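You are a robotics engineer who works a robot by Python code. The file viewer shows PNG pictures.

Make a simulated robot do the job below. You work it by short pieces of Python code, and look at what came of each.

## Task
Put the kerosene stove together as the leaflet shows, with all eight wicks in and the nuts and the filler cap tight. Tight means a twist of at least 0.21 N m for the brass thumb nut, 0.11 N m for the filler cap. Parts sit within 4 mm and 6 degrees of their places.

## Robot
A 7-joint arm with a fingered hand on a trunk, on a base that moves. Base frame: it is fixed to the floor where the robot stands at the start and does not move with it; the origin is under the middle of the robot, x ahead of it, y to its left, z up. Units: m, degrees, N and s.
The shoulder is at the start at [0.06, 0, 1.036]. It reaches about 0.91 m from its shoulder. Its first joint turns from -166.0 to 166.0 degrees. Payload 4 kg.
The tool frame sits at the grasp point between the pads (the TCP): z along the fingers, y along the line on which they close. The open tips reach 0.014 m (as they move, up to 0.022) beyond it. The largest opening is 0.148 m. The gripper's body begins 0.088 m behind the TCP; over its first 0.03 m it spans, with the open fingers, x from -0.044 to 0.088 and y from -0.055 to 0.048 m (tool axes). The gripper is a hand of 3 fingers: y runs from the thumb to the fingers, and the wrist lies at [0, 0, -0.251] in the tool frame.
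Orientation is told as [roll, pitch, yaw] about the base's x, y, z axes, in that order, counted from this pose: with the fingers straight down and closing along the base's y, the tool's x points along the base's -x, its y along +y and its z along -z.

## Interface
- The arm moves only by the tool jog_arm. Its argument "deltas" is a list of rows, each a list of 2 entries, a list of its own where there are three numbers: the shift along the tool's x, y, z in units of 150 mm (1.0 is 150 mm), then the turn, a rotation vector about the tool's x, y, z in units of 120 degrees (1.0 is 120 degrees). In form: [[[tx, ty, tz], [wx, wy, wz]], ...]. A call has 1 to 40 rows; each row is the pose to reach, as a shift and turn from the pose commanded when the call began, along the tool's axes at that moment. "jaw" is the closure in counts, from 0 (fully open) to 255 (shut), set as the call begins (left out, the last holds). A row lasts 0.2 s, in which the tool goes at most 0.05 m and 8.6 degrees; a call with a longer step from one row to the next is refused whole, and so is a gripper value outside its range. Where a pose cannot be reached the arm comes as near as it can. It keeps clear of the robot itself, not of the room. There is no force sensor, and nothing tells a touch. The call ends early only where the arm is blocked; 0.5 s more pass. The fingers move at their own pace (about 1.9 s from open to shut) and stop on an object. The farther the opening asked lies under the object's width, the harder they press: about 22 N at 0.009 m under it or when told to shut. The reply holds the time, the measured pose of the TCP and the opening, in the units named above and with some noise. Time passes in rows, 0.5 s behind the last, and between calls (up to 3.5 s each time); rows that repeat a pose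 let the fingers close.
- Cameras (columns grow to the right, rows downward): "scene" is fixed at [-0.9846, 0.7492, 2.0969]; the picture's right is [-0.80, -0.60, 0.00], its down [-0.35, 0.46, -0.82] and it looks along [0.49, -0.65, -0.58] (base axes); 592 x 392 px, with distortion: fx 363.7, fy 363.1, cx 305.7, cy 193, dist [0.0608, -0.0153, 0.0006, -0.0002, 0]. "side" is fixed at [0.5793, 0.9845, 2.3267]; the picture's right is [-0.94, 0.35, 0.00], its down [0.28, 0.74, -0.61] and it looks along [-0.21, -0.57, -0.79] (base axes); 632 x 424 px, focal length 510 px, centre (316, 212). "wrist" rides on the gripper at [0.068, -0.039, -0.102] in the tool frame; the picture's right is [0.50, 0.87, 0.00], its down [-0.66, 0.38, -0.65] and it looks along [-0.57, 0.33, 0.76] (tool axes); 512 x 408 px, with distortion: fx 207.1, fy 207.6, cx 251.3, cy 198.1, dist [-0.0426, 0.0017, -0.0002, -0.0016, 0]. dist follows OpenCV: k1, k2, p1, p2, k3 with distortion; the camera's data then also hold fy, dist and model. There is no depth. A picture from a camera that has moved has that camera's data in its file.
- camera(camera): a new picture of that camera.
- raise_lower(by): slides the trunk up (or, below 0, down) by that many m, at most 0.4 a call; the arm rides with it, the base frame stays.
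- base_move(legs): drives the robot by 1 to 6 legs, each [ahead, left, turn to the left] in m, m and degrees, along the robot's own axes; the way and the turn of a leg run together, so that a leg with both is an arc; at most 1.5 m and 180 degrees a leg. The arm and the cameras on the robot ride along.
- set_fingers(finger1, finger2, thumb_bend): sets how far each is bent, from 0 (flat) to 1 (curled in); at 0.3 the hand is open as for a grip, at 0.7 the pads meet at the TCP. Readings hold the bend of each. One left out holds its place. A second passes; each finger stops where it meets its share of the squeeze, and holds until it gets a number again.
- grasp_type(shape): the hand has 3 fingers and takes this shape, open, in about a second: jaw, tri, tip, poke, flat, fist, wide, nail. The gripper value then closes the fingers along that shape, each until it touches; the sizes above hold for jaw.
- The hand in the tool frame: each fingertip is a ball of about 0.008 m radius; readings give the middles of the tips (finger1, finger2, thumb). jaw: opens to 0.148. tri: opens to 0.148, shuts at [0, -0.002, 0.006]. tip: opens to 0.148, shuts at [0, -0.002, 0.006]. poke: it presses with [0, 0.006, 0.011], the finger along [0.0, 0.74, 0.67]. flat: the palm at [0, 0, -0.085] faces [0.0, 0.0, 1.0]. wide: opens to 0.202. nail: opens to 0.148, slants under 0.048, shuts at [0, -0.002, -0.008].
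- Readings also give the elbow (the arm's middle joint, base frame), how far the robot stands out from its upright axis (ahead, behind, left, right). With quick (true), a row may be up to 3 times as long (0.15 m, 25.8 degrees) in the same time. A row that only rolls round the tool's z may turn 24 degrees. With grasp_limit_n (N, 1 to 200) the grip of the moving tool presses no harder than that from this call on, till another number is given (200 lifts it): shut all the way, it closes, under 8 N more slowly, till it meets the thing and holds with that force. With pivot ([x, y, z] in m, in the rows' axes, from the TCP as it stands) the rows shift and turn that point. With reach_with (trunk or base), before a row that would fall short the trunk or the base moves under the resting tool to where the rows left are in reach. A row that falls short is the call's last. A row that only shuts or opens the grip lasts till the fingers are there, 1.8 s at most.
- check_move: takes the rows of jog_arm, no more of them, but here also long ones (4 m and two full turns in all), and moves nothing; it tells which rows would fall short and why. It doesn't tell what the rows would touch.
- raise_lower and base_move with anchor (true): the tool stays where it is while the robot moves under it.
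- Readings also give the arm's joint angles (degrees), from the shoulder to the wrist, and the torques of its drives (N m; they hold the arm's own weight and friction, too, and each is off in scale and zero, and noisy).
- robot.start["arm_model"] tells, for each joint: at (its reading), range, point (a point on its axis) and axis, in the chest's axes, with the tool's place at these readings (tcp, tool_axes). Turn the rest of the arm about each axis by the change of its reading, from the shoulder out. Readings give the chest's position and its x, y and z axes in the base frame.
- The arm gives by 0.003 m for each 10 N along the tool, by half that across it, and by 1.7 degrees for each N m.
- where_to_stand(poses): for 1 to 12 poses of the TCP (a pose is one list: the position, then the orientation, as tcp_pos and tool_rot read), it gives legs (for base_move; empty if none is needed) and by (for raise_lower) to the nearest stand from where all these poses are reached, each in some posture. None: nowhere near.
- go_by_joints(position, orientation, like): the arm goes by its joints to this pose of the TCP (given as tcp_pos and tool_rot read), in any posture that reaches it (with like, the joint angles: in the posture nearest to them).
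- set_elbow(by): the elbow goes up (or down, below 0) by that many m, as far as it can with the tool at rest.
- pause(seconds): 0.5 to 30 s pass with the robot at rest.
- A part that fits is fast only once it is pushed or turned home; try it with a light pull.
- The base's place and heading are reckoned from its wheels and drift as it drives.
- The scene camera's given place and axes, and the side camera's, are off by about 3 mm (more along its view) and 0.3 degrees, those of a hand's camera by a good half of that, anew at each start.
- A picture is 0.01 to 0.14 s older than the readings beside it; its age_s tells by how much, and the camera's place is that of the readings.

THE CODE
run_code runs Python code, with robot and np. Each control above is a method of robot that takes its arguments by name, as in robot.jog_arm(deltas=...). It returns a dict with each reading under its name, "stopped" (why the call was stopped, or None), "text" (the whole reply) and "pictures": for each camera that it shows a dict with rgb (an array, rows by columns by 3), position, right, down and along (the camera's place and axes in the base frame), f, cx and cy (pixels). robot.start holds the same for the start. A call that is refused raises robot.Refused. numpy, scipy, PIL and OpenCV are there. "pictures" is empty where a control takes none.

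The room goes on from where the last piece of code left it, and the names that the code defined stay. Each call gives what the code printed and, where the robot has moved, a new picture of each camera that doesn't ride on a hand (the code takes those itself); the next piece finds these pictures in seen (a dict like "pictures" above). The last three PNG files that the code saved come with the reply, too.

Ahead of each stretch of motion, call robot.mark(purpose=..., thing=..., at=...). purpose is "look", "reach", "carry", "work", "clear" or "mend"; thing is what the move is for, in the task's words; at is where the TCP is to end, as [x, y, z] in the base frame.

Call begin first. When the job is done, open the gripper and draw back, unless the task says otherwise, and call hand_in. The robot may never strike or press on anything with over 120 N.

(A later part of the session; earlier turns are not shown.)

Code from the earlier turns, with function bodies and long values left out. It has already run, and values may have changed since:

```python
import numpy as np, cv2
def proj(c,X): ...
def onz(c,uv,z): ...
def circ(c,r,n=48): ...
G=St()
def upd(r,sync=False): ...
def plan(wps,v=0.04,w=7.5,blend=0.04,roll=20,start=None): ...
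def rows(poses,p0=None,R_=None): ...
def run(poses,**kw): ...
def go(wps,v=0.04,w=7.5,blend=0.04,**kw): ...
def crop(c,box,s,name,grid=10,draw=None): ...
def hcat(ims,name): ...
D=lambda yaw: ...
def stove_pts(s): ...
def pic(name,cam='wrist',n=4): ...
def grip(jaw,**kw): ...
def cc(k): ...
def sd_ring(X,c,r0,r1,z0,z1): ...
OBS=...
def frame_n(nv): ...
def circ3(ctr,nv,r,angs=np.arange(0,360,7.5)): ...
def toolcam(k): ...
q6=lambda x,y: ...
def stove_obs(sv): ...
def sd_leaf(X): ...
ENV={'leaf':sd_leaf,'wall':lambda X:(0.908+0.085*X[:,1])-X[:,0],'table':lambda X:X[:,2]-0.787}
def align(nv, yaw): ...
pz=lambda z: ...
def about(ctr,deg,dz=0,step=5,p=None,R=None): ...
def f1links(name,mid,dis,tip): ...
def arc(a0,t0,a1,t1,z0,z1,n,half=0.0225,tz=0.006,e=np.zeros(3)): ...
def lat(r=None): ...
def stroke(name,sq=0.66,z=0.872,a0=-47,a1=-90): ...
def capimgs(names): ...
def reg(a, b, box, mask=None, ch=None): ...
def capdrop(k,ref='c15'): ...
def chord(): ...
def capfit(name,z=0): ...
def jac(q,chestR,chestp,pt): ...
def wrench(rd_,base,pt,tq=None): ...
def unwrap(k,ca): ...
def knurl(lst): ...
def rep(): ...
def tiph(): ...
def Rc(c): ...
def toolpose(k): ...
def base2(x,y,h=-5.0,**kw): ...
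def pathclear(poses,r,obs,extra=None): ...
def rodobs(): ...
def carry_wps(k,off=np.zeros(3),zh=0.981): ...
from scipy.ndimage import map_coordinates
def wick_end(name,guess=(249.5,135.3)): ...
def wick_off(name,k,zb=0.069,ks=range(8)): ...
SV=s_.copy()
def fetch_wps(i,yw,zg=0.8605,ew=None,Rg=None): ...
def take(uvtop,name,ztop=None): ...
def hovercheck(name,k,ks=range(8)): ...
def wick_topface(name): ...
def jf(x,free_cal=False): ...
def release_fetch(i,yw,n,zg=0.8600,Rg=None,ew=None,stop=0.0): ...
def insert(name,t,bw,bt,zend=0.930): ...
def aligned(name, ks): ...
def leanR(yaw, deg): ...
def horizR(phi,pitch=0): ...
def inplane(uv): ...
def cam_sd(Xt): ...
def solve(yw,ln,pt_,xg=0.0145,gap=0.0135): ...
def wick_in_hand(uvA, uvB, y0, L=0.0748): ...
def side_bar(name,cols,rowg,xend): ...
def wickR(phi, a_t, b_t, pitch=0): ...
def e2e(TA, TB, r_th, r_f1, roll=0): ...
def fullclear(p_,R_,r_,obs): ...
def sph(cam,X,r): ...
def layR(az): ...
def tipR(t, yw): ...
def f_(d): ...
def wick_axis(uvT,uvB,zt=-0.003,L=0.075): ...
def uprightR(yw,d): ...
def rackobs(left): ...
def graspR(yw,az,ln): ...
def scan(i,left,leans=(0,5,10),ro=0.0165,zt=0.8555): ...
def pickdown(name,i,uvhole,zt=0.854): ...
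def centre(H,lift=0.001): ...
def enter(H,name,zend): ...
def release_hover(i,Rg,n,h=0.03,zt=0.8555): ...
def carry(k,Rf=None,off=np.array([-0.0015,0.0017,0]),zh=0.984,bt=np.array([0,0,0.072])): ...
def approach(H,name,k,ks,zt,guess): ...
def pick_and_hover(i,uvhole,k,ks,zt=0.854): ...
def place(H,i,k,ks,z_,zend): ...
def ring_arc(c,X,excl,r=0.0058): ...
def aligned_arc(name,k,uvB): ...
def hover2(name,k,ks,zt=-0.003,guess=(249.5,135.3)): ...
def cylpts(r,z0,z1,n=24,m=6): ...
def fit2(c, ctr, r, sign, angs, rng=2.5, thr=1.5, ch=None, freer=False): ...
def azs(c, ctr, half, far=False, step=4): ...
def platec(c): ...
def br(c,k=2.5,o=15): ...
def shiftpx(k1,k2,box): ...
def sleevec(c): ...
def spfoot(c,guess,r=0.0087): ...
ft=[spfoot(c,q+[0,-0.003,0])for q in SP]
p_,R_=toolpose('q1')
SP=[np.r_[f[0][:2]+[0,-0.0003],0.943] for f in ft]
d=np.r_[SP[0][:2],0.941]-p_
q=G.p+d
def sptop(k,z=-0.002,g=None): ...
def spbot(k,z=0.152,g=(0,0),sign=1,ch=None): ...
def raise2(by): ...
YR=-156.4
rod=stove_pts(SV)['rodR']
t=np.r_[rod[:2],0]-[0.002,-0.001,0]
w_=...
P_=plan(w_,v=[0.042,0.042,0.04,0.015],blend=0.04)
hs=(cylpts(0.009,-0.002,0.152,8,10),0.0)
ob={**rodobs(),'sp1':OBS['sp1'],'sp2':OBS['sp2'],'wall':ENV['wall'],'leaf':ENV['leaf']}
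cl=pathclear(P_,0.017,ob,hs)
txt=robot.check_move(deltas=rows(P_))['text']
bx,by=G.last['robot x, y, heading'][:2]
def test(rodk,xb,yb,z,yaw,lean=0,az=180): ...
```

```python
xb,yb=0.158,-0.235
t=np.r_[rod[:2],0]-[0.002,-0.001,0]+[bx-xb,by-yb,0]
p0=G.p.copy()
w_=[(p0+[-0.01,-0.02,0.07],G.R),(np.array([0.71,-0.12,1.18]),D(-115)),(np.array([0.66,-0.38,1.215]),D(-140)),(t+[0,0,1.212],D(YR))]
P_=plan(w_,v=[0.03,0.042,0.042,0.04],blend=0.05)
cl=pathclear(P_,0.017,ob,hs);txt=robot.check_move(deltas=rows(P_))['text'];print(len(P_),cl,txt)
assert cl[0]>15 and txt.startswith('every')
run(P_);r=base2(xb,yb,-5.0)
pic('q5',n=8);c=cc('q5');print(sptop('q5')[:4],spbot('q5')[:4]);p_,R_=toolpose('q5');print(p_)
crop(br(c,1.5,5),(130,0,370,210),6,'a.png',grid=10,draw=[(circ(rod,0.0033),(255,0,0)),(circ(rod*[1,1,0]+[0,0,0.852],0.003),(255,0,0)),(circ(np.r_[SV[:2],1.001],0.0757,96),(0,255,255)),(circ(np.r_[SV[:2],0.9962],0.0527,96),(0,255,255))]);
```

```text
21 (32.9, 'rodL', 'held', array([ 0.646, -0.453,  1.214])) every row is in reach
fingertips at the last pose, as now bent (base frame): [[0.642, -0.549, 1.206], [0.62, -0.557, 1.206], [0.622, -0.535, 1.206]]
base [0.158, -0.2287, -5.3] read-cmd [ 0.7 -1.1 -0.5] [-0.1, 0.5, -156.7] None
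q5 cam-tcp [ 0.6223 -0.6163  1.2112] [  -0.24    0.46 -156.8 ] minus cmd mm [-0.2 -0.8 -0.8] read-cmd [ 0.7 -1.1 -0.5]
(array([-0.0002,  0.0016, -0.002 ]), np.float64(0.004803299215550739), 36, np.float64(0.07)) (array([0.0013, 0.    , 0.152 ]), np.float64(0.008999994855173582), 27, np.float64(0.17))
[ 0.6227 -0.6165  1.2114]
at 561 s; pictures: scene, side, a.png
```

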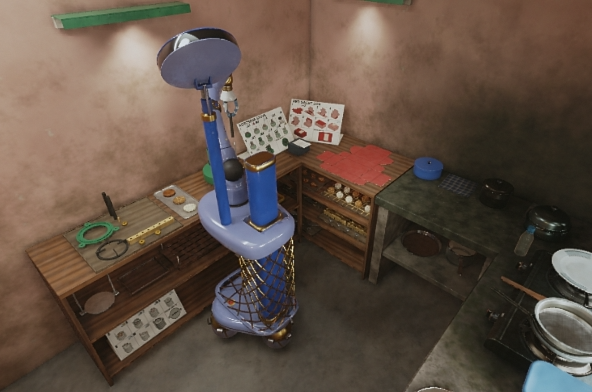

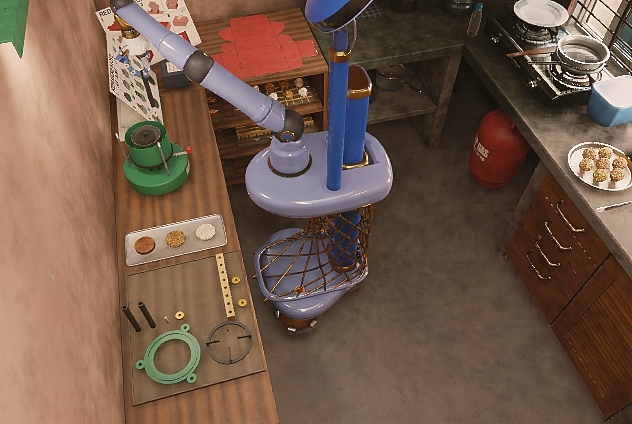

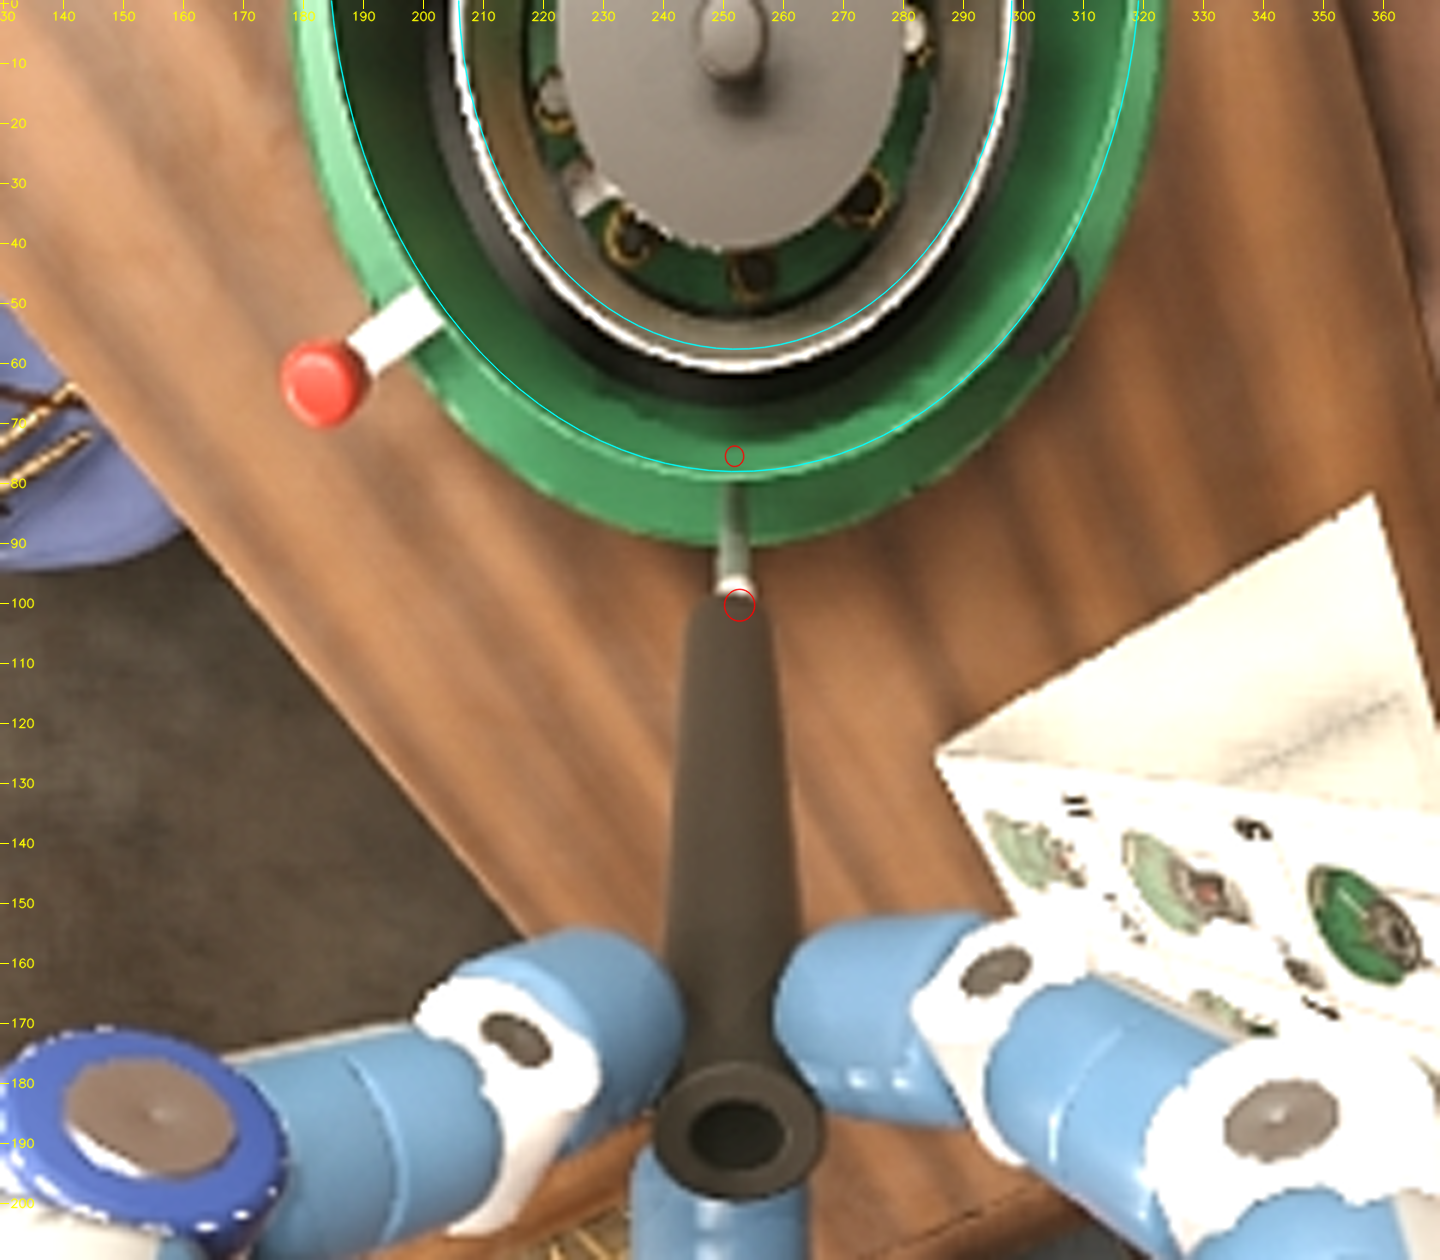

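```python
def visang(c,ctr,r,step=3,rowmin=4,rowmax=145):
    A_=np.arange(0,360,float(step));u=proj(c,circ3(np.array(ctr),np.array([0,0,1.]),r,A_));return A_[(u[:,1]>rowmin)&(u[:,1]<rowmax)&(u[:,0]>4)&(u[:,0]<506)]
def shaft(c,q,z0,z1):
    # lateral offset (m, to the picture's right) of the rod's shaft from the model line
    Y=c['rgb'].astype(float);out=[]
    for z in np.linspace(z0,z1,8):
        X=np.r_[q[:2],z];u=proj(c,X[None])[0];e=np.array(c['right'])*[1,1,0];e/=np.linalg.norm(e);k=(proj(c,(X+e*0.001)[None])[0]-u)
        t=np.arange(-8,8.01,0.1);Q=u+t[:,None]*k;V=np.stack([map_coordinates(Y[...,j],[Q[:,1],Q[:,0]],order=3) for j in range(3)],1)
        g=np.linalg.norm(np.gradient(V,axis=0),axis=1);sc=[(g[i-31]*g[i+31],t[i]) for i in range(35,126)];out.append(max(sc)[1])
    return np.array(out),e
def locate(name,rk,z0=0.975,z1=1.005):
    c=cc(name);S0=np.r_[SV[:2]-[0.0004,0.0009],0.9962]
    s_=fit2(c,S0,0.0527,'ridge',visang(c,S0,0.0527),rng=5,thr=8)
    d_=fit2(c,np.r_[s_[0][:2]+[0.0006,0.0017],1.001],0.0757,'ridge',visang(c,np.r_[SV[:2],1.001],0.0757),rng=2,thr=3)
    sv=SV.copy();sv[:2]=s_[0][:2]+[0.0004,0.0009];q=stove_pts(sv)[rk];o_,e=shaft(c,q,z0,z1)
    print('sleeve',s_[0],s_[2:4],'drum',d_[0],d_[2:4],'rod',q,'shaft',o_.round(1))
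    return c,sv,q,o_,e
print(SV)
c,sv,q,o_,e=locate('q5','rodR',0.93,1.0)
for k in('d7w','z7','x6'):
    c_=cc(k);s_=sleevec(c_)[0] if k!='x6' else None
    ct_=s_[:2]+[0.0004,0.0009] if s_ is not None else platec(c_)[0][:2]
    sv_=SV.copy();sv_[:2]=ct_;o=stove_pts(sv_)
    globals()['im_'+k]=[crop(c_,tuple(np.r_[u-12,u+12]),13,None,grid=5,draw=[(circ(o[rk],0.0033),(255,0,0))]) for rk in('rodR','rodB','rodL') for u in[np.maximum(proj(c_,o[rk][None])[0],12)]]
hcat(im_d7w+im_x6,'a.png')
crop(br(c,1.3,5),(232,72,272,118),18,'b.png',grid=5,draw=[(circ(q,0.0033),(255,0,0)),(circ(q-[0,0,0.015],0.0033),(255,0,0))]);
s=pic('sideZ2','side',n=8);crop(s,(112,290,200,340),12,'c.png',grid=5);
```

```text
[  0.6833  -0.5398  -6.3611   0.043    0.9048   0.0976   1.0257   0.1028 -60.6      0.8673]
sleeve [ 0.6811 -0.5422  0.9962] (61, np.float64(0.12)) drum [ 0.6812 -0.5396  1.001 ] (61, np.float64(0.13)) rod [ 0.6236 -0.6199  1.0257] shaft [ 1.2  1.1 -1.2 -1.1 -0.3 -0.6 -1.1 -0.7]
at 561 s; pictures: a.png, b.png, c.png
```

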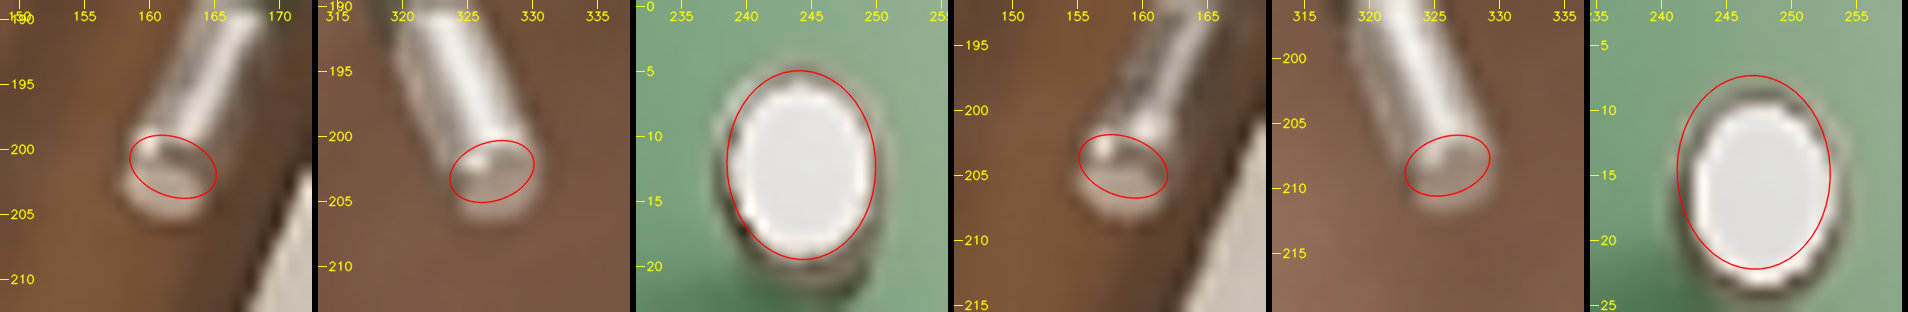

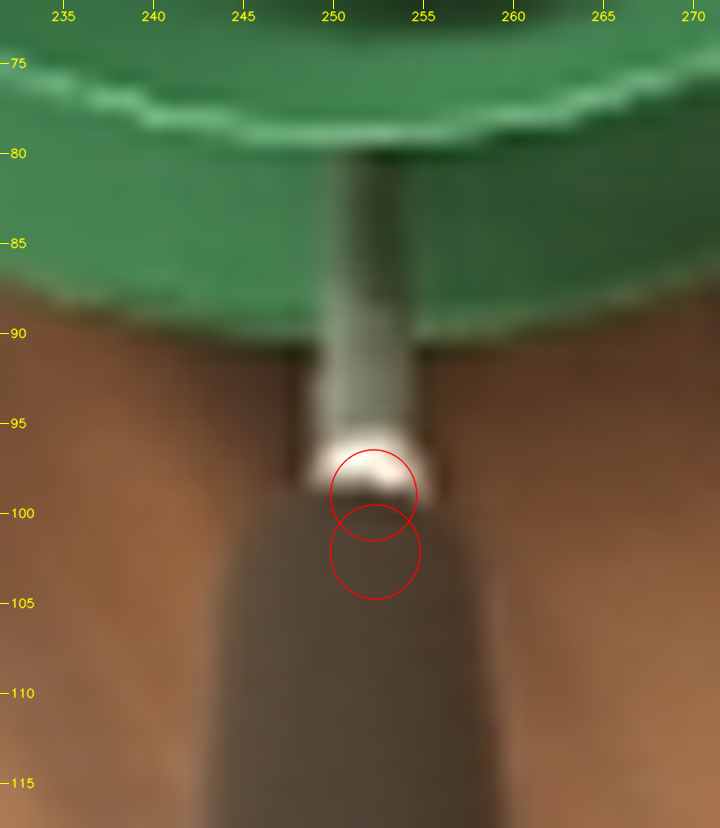

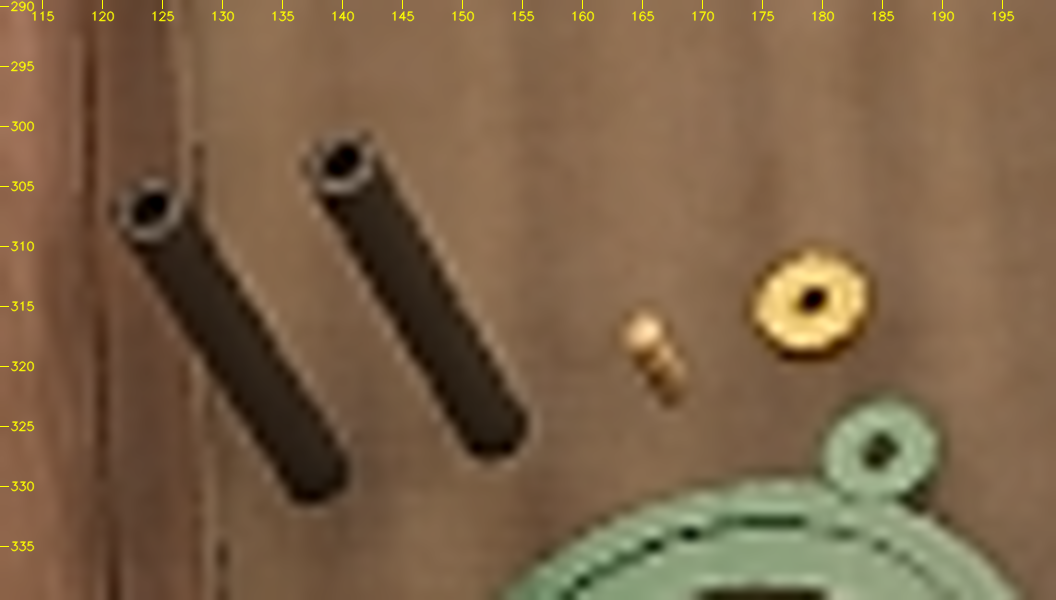

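```python
SV[6]=1.0272
def fixrod(c,q,lat,tow=0.0004):
    e=np.array(c['right'])*[1,1,0];e/=np.linalg.norm(e);v=(np.array(c['position'])-q)*[1,1,0];v/=np.linalg.norm(v);return np.r_[(q+e*lat+v*tow)[:2],SV[6]]
rq=fixrod(c,q,-0.0006);SV[:2]=sv[:2]
BT=np.array([0.001,0,0.152]);p_,R_=toolpose('q5');bw=p_+R_@BT;d=rq+[0,0,0.005]-bw;print(bw,rq,d);qq=G.p+d
go([(np.r_[qq[:2],G.p[2]-0.008],G.R),(qq,G.R)],v=[0.004,0.006],blend=0.003)
pic('q6',n=10);c,sv,q,o_,e=locate('q6','rodR',0.95,0.99);p_,R_=toolpose('q6');print(spbot('q6')[:4],p_+R_@BT)
crop(br(c,1.3,5),(232,78,272,122),18,'a.png',grid=5,draw=[(circ(q,0.0036),(255,0,0)),(circ(q-[0,0,0.018],0.0036),(255,0,0)),(circ(q-[0,0,0.06],0.003),(255,0,0)),(circ(p_+R_@BT,0.009),(0,255,255)),(circ(p_+R_@BT,0.005),(0,255,255))]);
```

```text
[ 0.6246 -0.6152  1.0594] [ 0.6234 -0.6192  1.0272] [-0.0013 -0.004  -0.0272]
q6 cam-tcp [ 0.6218 -0.6184  1.1839] [  -0.28    0.45 -156.78] minus cmd mm [ 0.6  1.2 -0.9] read-cmd [ 1.2 -0.4 -0.6]
sleeve [ 0.6814 -0.5409  0.9962] (60, np.float64(0.1)) drum [ 0.6817 -0.5384  1.001 ] (59, np.float64(0.12)) rod [ 0.6239 -0.6186  1.0272] shaft [ 0.7  0.7 -1.4 -1.4 -1.3 -1.3 -1.4  1.1]
(array([0.0017, 0.0002, 0.152 ]), np.float64(0.008999992465950318), 28, np.float64(0.33)) [ 0.6239 -0.6179  1.0321]
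at 563 s; pictures: scene, side, a.png
```

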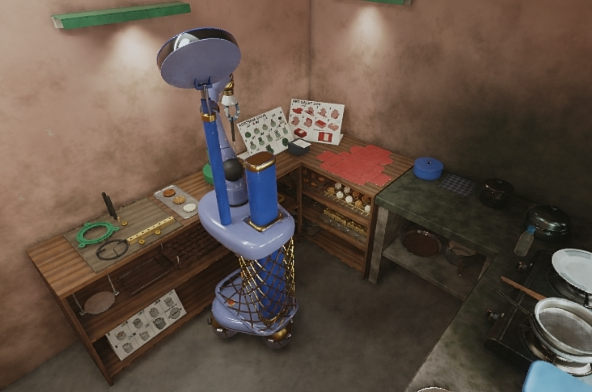

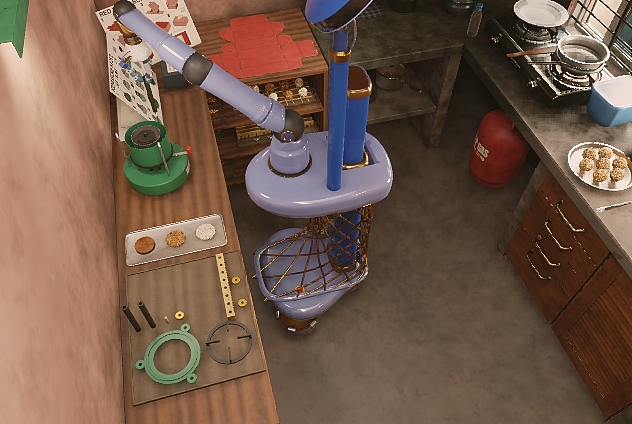

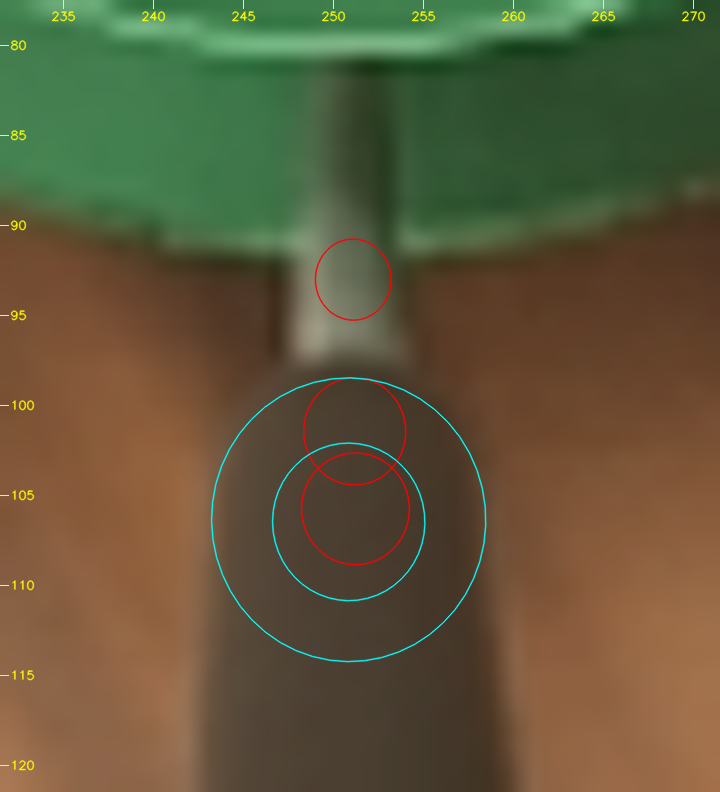

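```python
T6=sptop('q6')[0];base_t=np.array(G.last['joint torques'])
go([(G.p+[-0.0005,-0.0007,-0.002],G.R),(G.p+[-0.0005,-0.0007,-0.014],G.R)],v=[0.002,0.004],blend=0.001)
pic('q7',n=8);T7=sptop('q7')[0];print(T6,T7,spbot('q7')[:4],wrench(G.last,base_t,G.p).round(1))
c,sv,q,o_,e=locate('q7','rodR',0.95,0.98);p_,R_=toolpose('q7');print(p_+R_@BT,p_+R_@T7)
hcat([crop(br(toolcam(k),1.3,5),(225,78,275,205),7,None,grid=5) for k in('q6','q7')],'a.png')
```

```text
q7 cam-tcp [ 0.6225 -0.6207  1.1701] [  -0.13    0.43 -156.75] minus cmd mm [ 1.7 -0.4 -0.7] read-cmd [ 2.5  0.1 -0.2]
[-0.0003  0.002  -0.002 ] [-0.0003  0.002  -0.002 ] (array([0.0012, 0.0003, 0.152 ]), np.float64(0.00899999306969325), 27, np.float64(0.5)) [-0.   0.   0.5  0.  -0.  -0. ]
sleeve [ 0.6823 -0.5413  0.9962] (59, np.float64(0.09)) drum [ 0.6826 -0.5387  1.001 ] (59, np.float64(0.11)) rod [ 0.6249 -0.619   1.0272] shaft [-1.4 -1.3 -1.3 -1.5 -1.7 -1.6 -0.7 -0.7]
[ 0.6246 -0.6193  1.0184] [ 0.6233 -0.6224  1.1723]
at 564 s; pictures: scene, side, a.png
```

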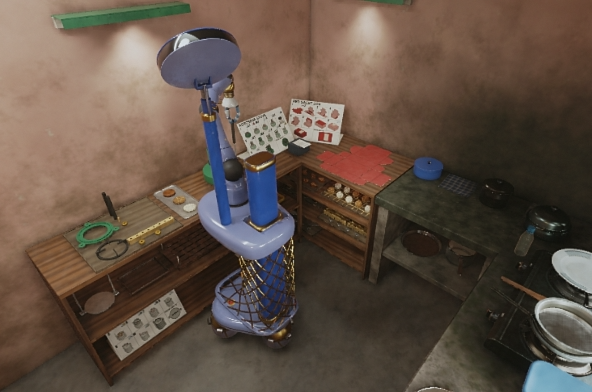

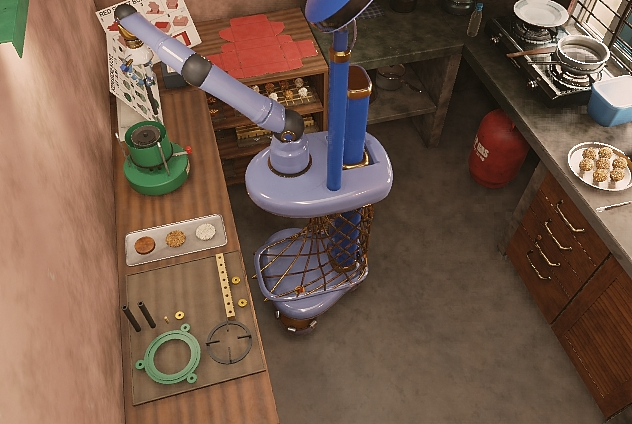

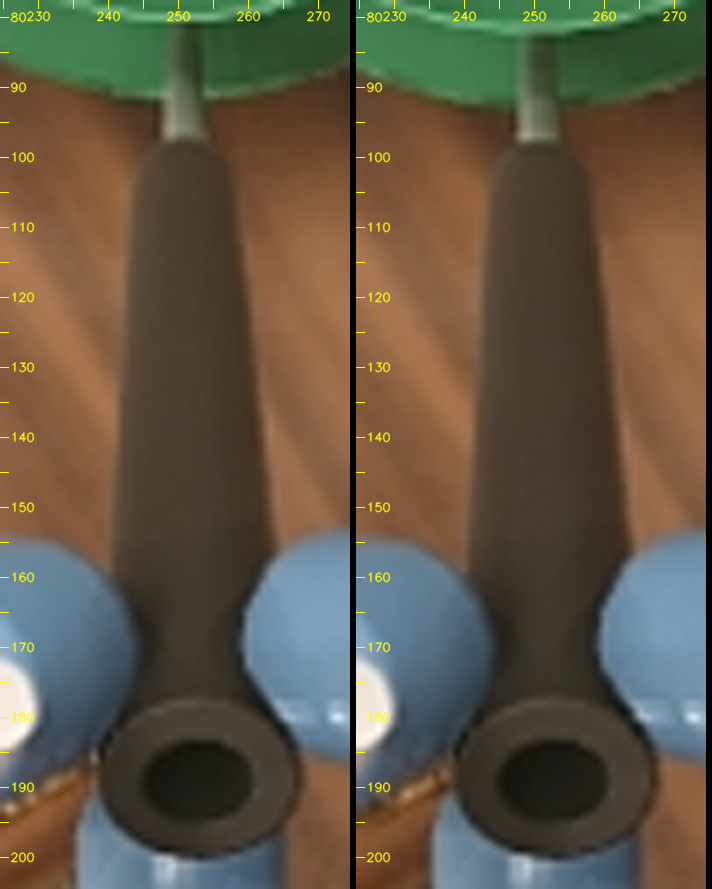

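```python
rq=fixrod(c,q,-0.0005);tw=p_+R_@T7;d=(rq-tw)*[1,1,0];print(d);p0=G.p.copy()
go([(p0+d+[0,0,-0.05],G.R),(p0+d+[0,0,1.026-p_[2]],G.R)],v=[0.012,0.02],blend=0.01)
pic('q8',n=8);c=cc('q8');p_,R_=toolpose('q8');print(sptop('q8')[:4],wrench(G.last,base_t,G.p).round(1),p_)
crop(br(c,1.3,5),(180,40,320,215),7,'a.png',grid=10,draw=[(circ(rq,0.0036),(255,0,0)),(circ(rq*[1,1,0]+[0,0,0.852],0.009),(255,0,0))]);
```

```text
[ 0.0014  0.004  -0.    ]
q8 cam-tcp [ 0.6223 -0.6172  1.0266] [  -0.16    0.26 -156.78] minus cmd mm [ 0.2 -0.9  0.1] read-cmd [ 0.5  0.1 -0.7]
(array([-0.0016, -0.0015, -0.002 ]), np.float64(0.004056271390456232), 21, np.float64(0.28)) [ 2.9  4.  -0.7 -0.  -0.   0. ] [ 0.6225 -0.6167  1.0262]
at 567 s; pictures: scene, side, a.png
```

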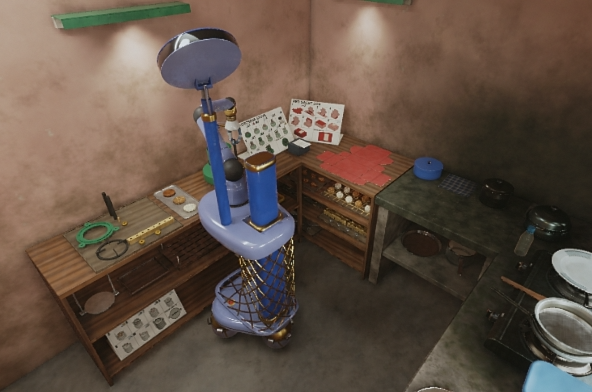

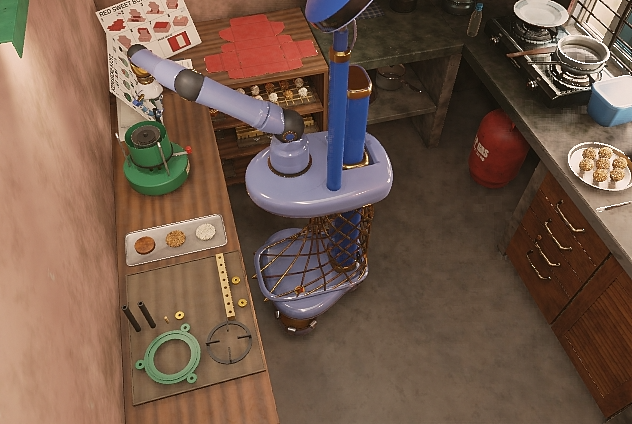

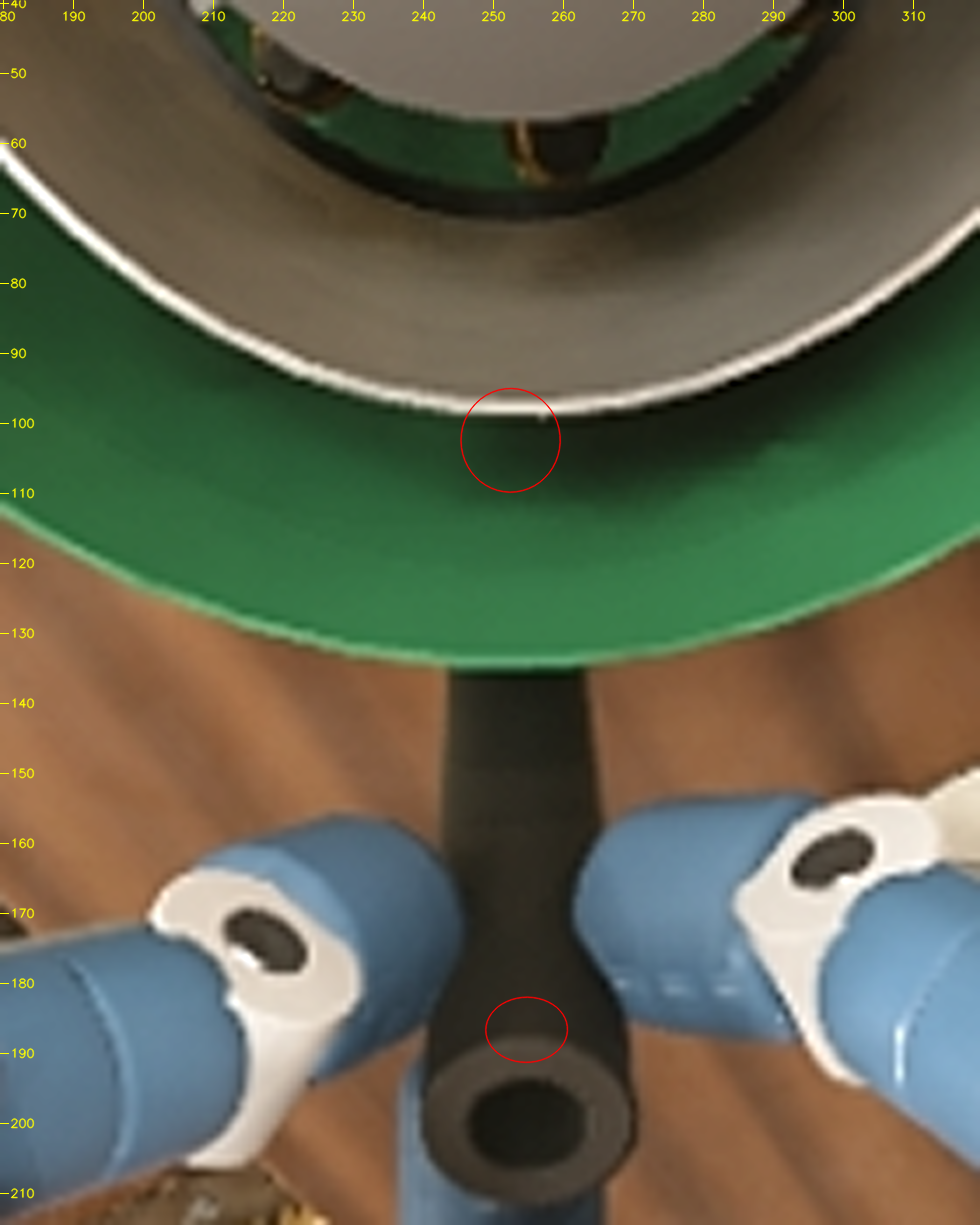

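```python
ct=toolcam('q8')
for z in(-0.008,-0.011,-0.014):
    t_=sptop('q8',z,(255,200.2));print(z,t_[:4],p_+R_@t_[0])
for k in('q6','q7'): print(sptop(k)[:4])
c,sv,q,o_,e=locate('q8','rodR');print(G.last['fingertips'],G.last['width'],G.last['joint torques'])
s=pic('sideZ3','side',n=8);sc=pic('sceneZ3','scene',n=8)
ims=[crop(s,(120,95,200,190),8,None)]
for k in('s2','s3','k1','c1','c5','d3'):
    c_=cc(k);u=proj(c_,np.array([[0.628,-0.618,0.86]]))[0];print(k,u)
hcat(ims+[crop(sc,(195,110,255,190),9,None)],'a.png')
```

```text
-0.008 (array([-0.0029,  0.0049, -0.008 ]), np.float64(0.005238007840509912), 36, np.float64(0.07)) [ 0.6217 -0.6224  1.0342]
-0.011 (array([-0.0007,  0.0035, -0.011 ]), np.float64(0.00507114591330851), 36, np.float64(0.07)) [ 0.6232 -0.6202  1.0372]
-0.014 (array([ 0.0016,  0.0021, -0.014 ]), np.float64(0.0049071947122174666), 36, np.float64(0.07)) [ 0.6247 -0.6181  1.0402]
(array([-0.0003,  0.002 , -0.002 ]), np.float64(0.004800609751284003), 36, np.float64(0.12))
(array([-0.0003,  0.002 , -0.002 ]), np.float64(0.004795326048915089), 36, np.float64(0.08))
sleeve [ 0.6818 -0.5412  0.9962] (54, np.float64(0.06)) drum [ 0.6822 -0.5386  1.001 ] (55, np.float64(0.13)) rod [ 0.6243 -0.6189  1.0272] shaft [ 4.5  4.5 -4.2 -4.2  4.5  4.1  3.1  1.9]
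[[0.0133, 0.0102, 0.0049], [-0.0112, 0.0069, 0.0064], [-0.0002, -0.0117, 0.0051]] 0.0136 [-4.97, -10.31, -2.52, -3.12, 1.13, 0.65, -0.09]
s2 [312.6111  87.6558]
s3 [220.4941  55.807 ]
k1 [176.8035 397.3887]
c1 [-26581.0546   1595.9533]
c5 [162.8029 390.8402]
d3 [409.5764  79.2221]
at 567 s; pictures: a.png
```

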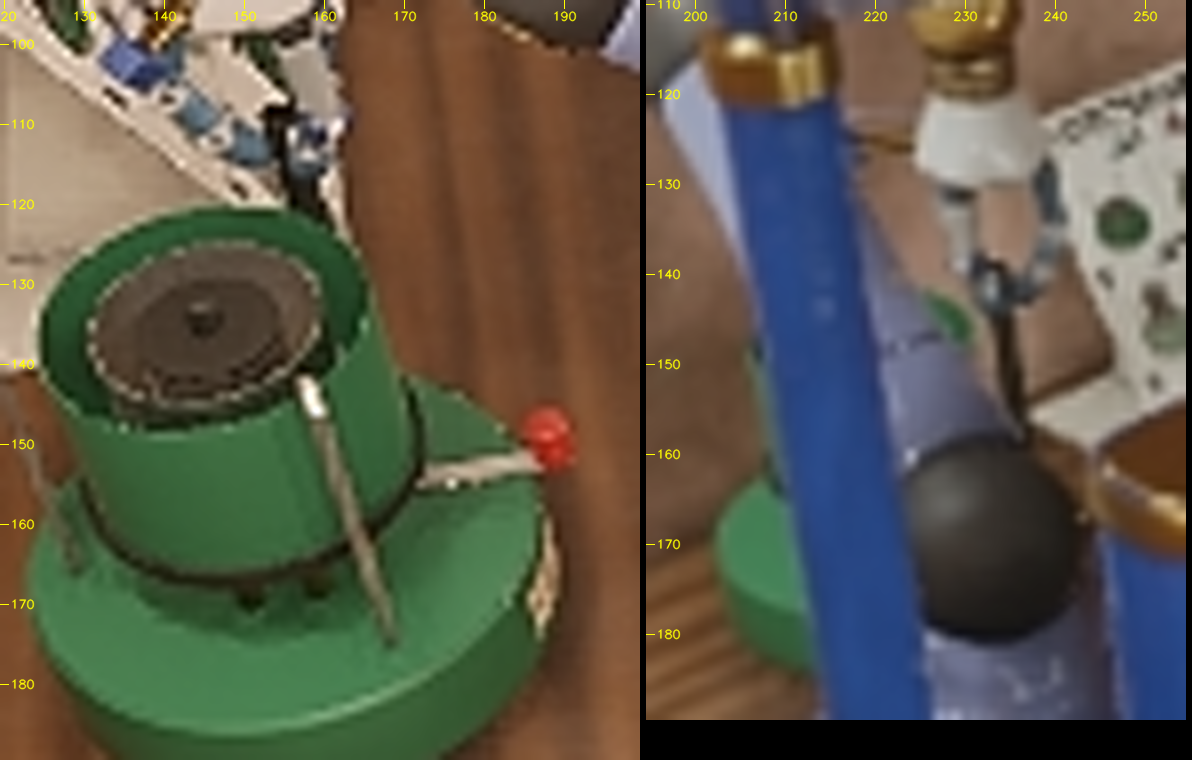

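```python
base_t=np.array(G.last['joint torques'])
go([(G.p+[0.001,0,-0.003],G.R),(G.p+[0.001,0,-0.021],G.R)],v=0.004,blend=0.001)
pic('q9',n=8);c=cc('q9');p_,R_=toolpose('q9');print(wrench(G.last,base_t,G.p).round(1),p_,G.last['fingertips'])
hcat([crop(br(toolcam(k),1.5,5),(190,120,320,225),7,None,grid=5) for k in('q8','q9')],'a.png')
```

```text
q9 cam-tcp [ 0.6224 -0.6167  1.0046] [  -0.12    0.27 -156.9 ] minus cmd mm [-0.7 -0.4 -0.9] read-cmd [ 0.6 -1.3 -0.9]
[ 2.2  0.1  0.7  0.  -0.  -0. ] [ 0.6231 -0.6171  1.0046] [[0.0138, 0.009, 0.0047], [-0.0112, 0.0069, 0.0064], [-0.0002, -0.0117, 0.0051]]
at 569 s; pictures: scene, side, a.png
```

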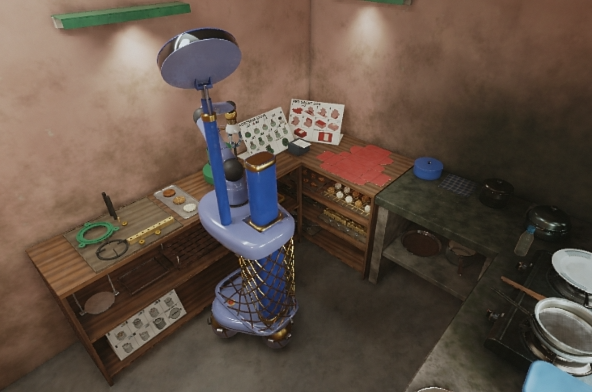

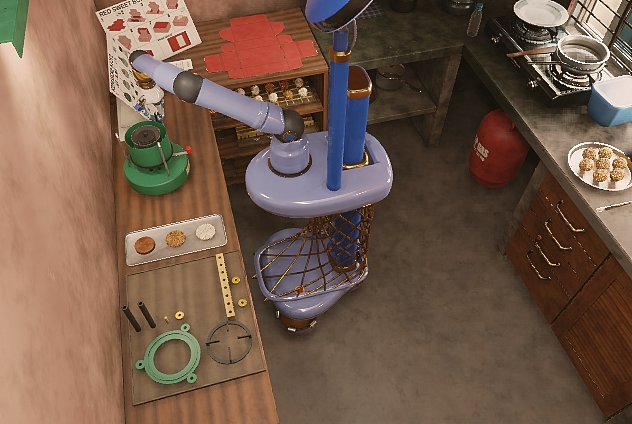

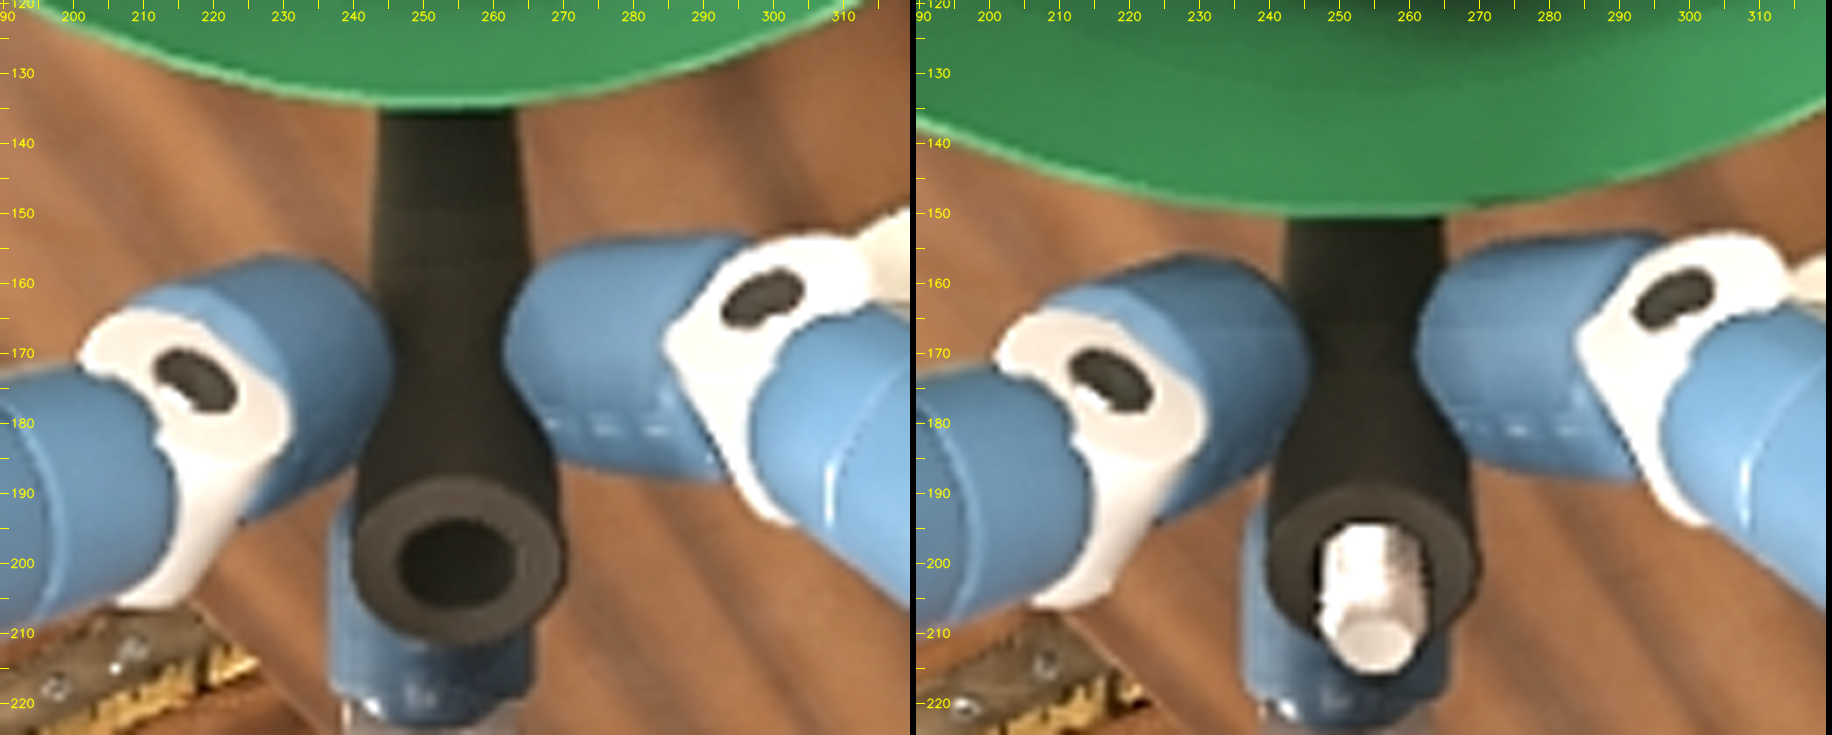

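```python
robot.mark(purpose='clear',thing='spacer tube 1',at=[0.63,-0.60,1.07])
grip(212);pic('q10',n=8);c=cc('q10');p_,R_=toolpose('q10')
crop(br(c,1.5,5),(190,120,320,225),9,'a.png',grid=5,draw=[(circ(np.r_[0.6243,-0.6189,1.006],0.009),(255,0,0)),(circ(np.r_[0.6243,-0.6189,1.0272],0.0033),(255,0,0))]);
```

```text
w 0.0242 [0.64, 0.64, 0.64] [[0.0163, 0.0112, 0.0049], [-0.0154, 0.0103, 0.0057], [0.0001, -0.0172, 0.0045]]
q10 cam-tcp [ 0.6245 -0.6147  1.005 ] [  -0.09    0.45 -156.8 ] minus cmd mm [ 1.3  1.6 -0.5] read-cmd [ 3.5  1.3 -0.2]
at 570 s; pictures: scene, side, a.png
```

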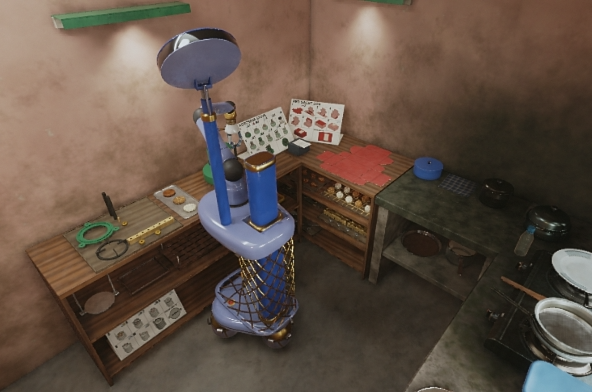

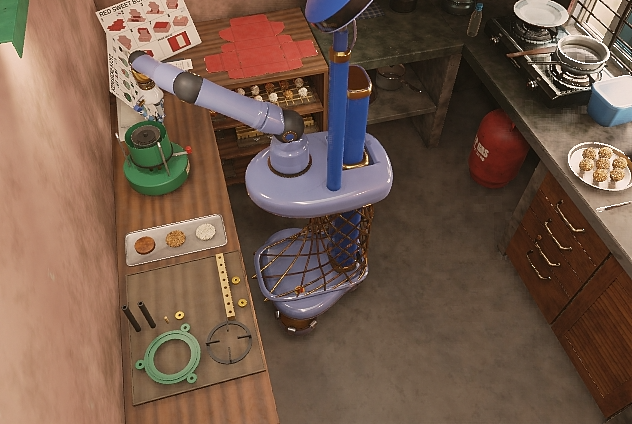

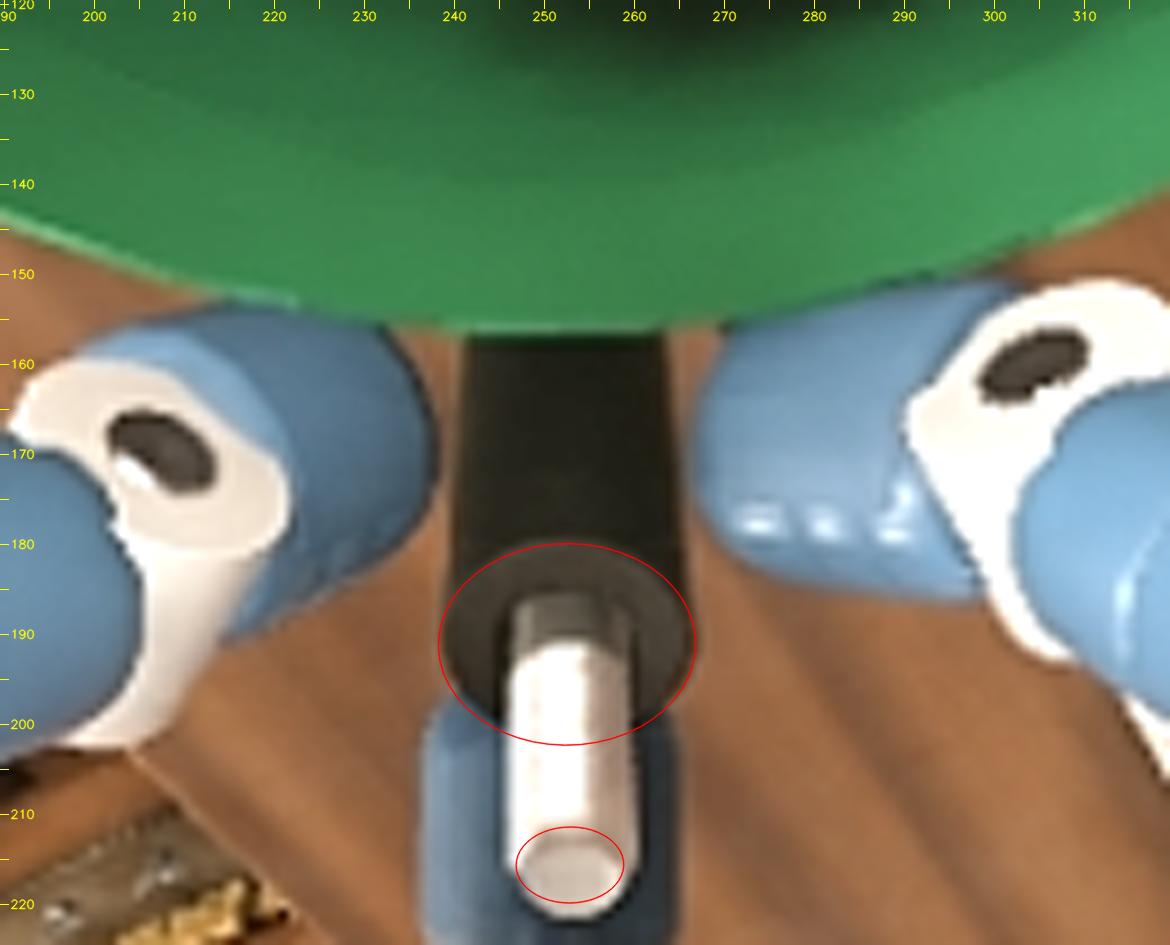

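```python
SV[:2]=sv[:2]
def stoveall():
    o=dict(rodobs());c_=SV[:2].copy()
    o['drum']=lambda X:sd_ring(X,c_,0,0.0765,0.9,1.0015);o['knob']=lambda X:sd_ring(X,c_,0,0.007,0.9,1.008);return o
p0=G.p.copy()
w_=[(p0+[-0.0005,-0.003,0.006],G.R),(p0+[-0.0005,-0.003,0.055],G.R),(np.array([0.66,-0.45,1.085]),D(-135)),(np.array([0.74,-0.15,1.07]),D(-104))]
P_=plan(w_,v=[0.005,0.02,0.045,0.048],blend=0.02);cl=pathclear(P_[5:],0.02,rodobs());print(len(P_),pathclear(P_,0.02,rodobs()))
run(P_)
del OBS['sp0']
robot.mark(purpose='reach',thing='spacer tube 2',at=[SP[1][0],SP[1][1],0.941])
r=base2(0.172,-0.07,-5.0)
Rg=D(-100);tg=np.r_[SP[1][:2],0.972]-[0.005,0.0015,0.003]
w_=[(tg+[-0.005,-0.015,0.06],Rg),(tg,Rg)]
P_=plan(w_,v=[0.045,0.022],blend=0.035)
ob={**OBS,'wall':ENV['wall']}
cl2=pathclear(P_,0.023,ob);print(len(P_),cl2);txt=robot.check_move(deltas=rows(plan(w_+[(tg-[0,0,0.035],Rg)],v=0.048,blend=0.04)))['text'];print(txt)
assert cl2[0]>8 and txt.startswith('every')
run(P_,jaw=208)
pic('r1',n=8);c=cc('r1')
crop(br(c,1.8,10),(170,80,350,230),7,'a.png',grid=5,draw=[(circ(q,0.009),(255,0,0)) for q in SP]+[(circ(q*[1,1,0]+[0,0,0.789],0.009),(255,0,0)) for q in SP]);
```

```text
16 (6.6, 'rodR', 'f1-d', array([ 0.623, -0.619,  1.021]))
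base [0.1703, -0.0751, -4.7] read-cmd [4.1 0.6 2.3] [0.0, 0.6, -104.1] None
7 (15.1, 'sp1', 'f1-d', array([0.81 , 0.122, 0.969]))
every row is in reach
fingertips at the last pose, as now bent (base frame): [[0.829, 0.138, 0.934], [0.823, 0.105, 0.932], [0.796, 0.127, 0.933]]
r1 cam-tcp [0.8149 0.1225 0.9725] [   0.26    0.37 -100.71] minus cmd mm [5.3 0.1 3.5] read-cmd [6.4 0.9 4.9]
at 577 s; pictures: scene, side, a.png
```

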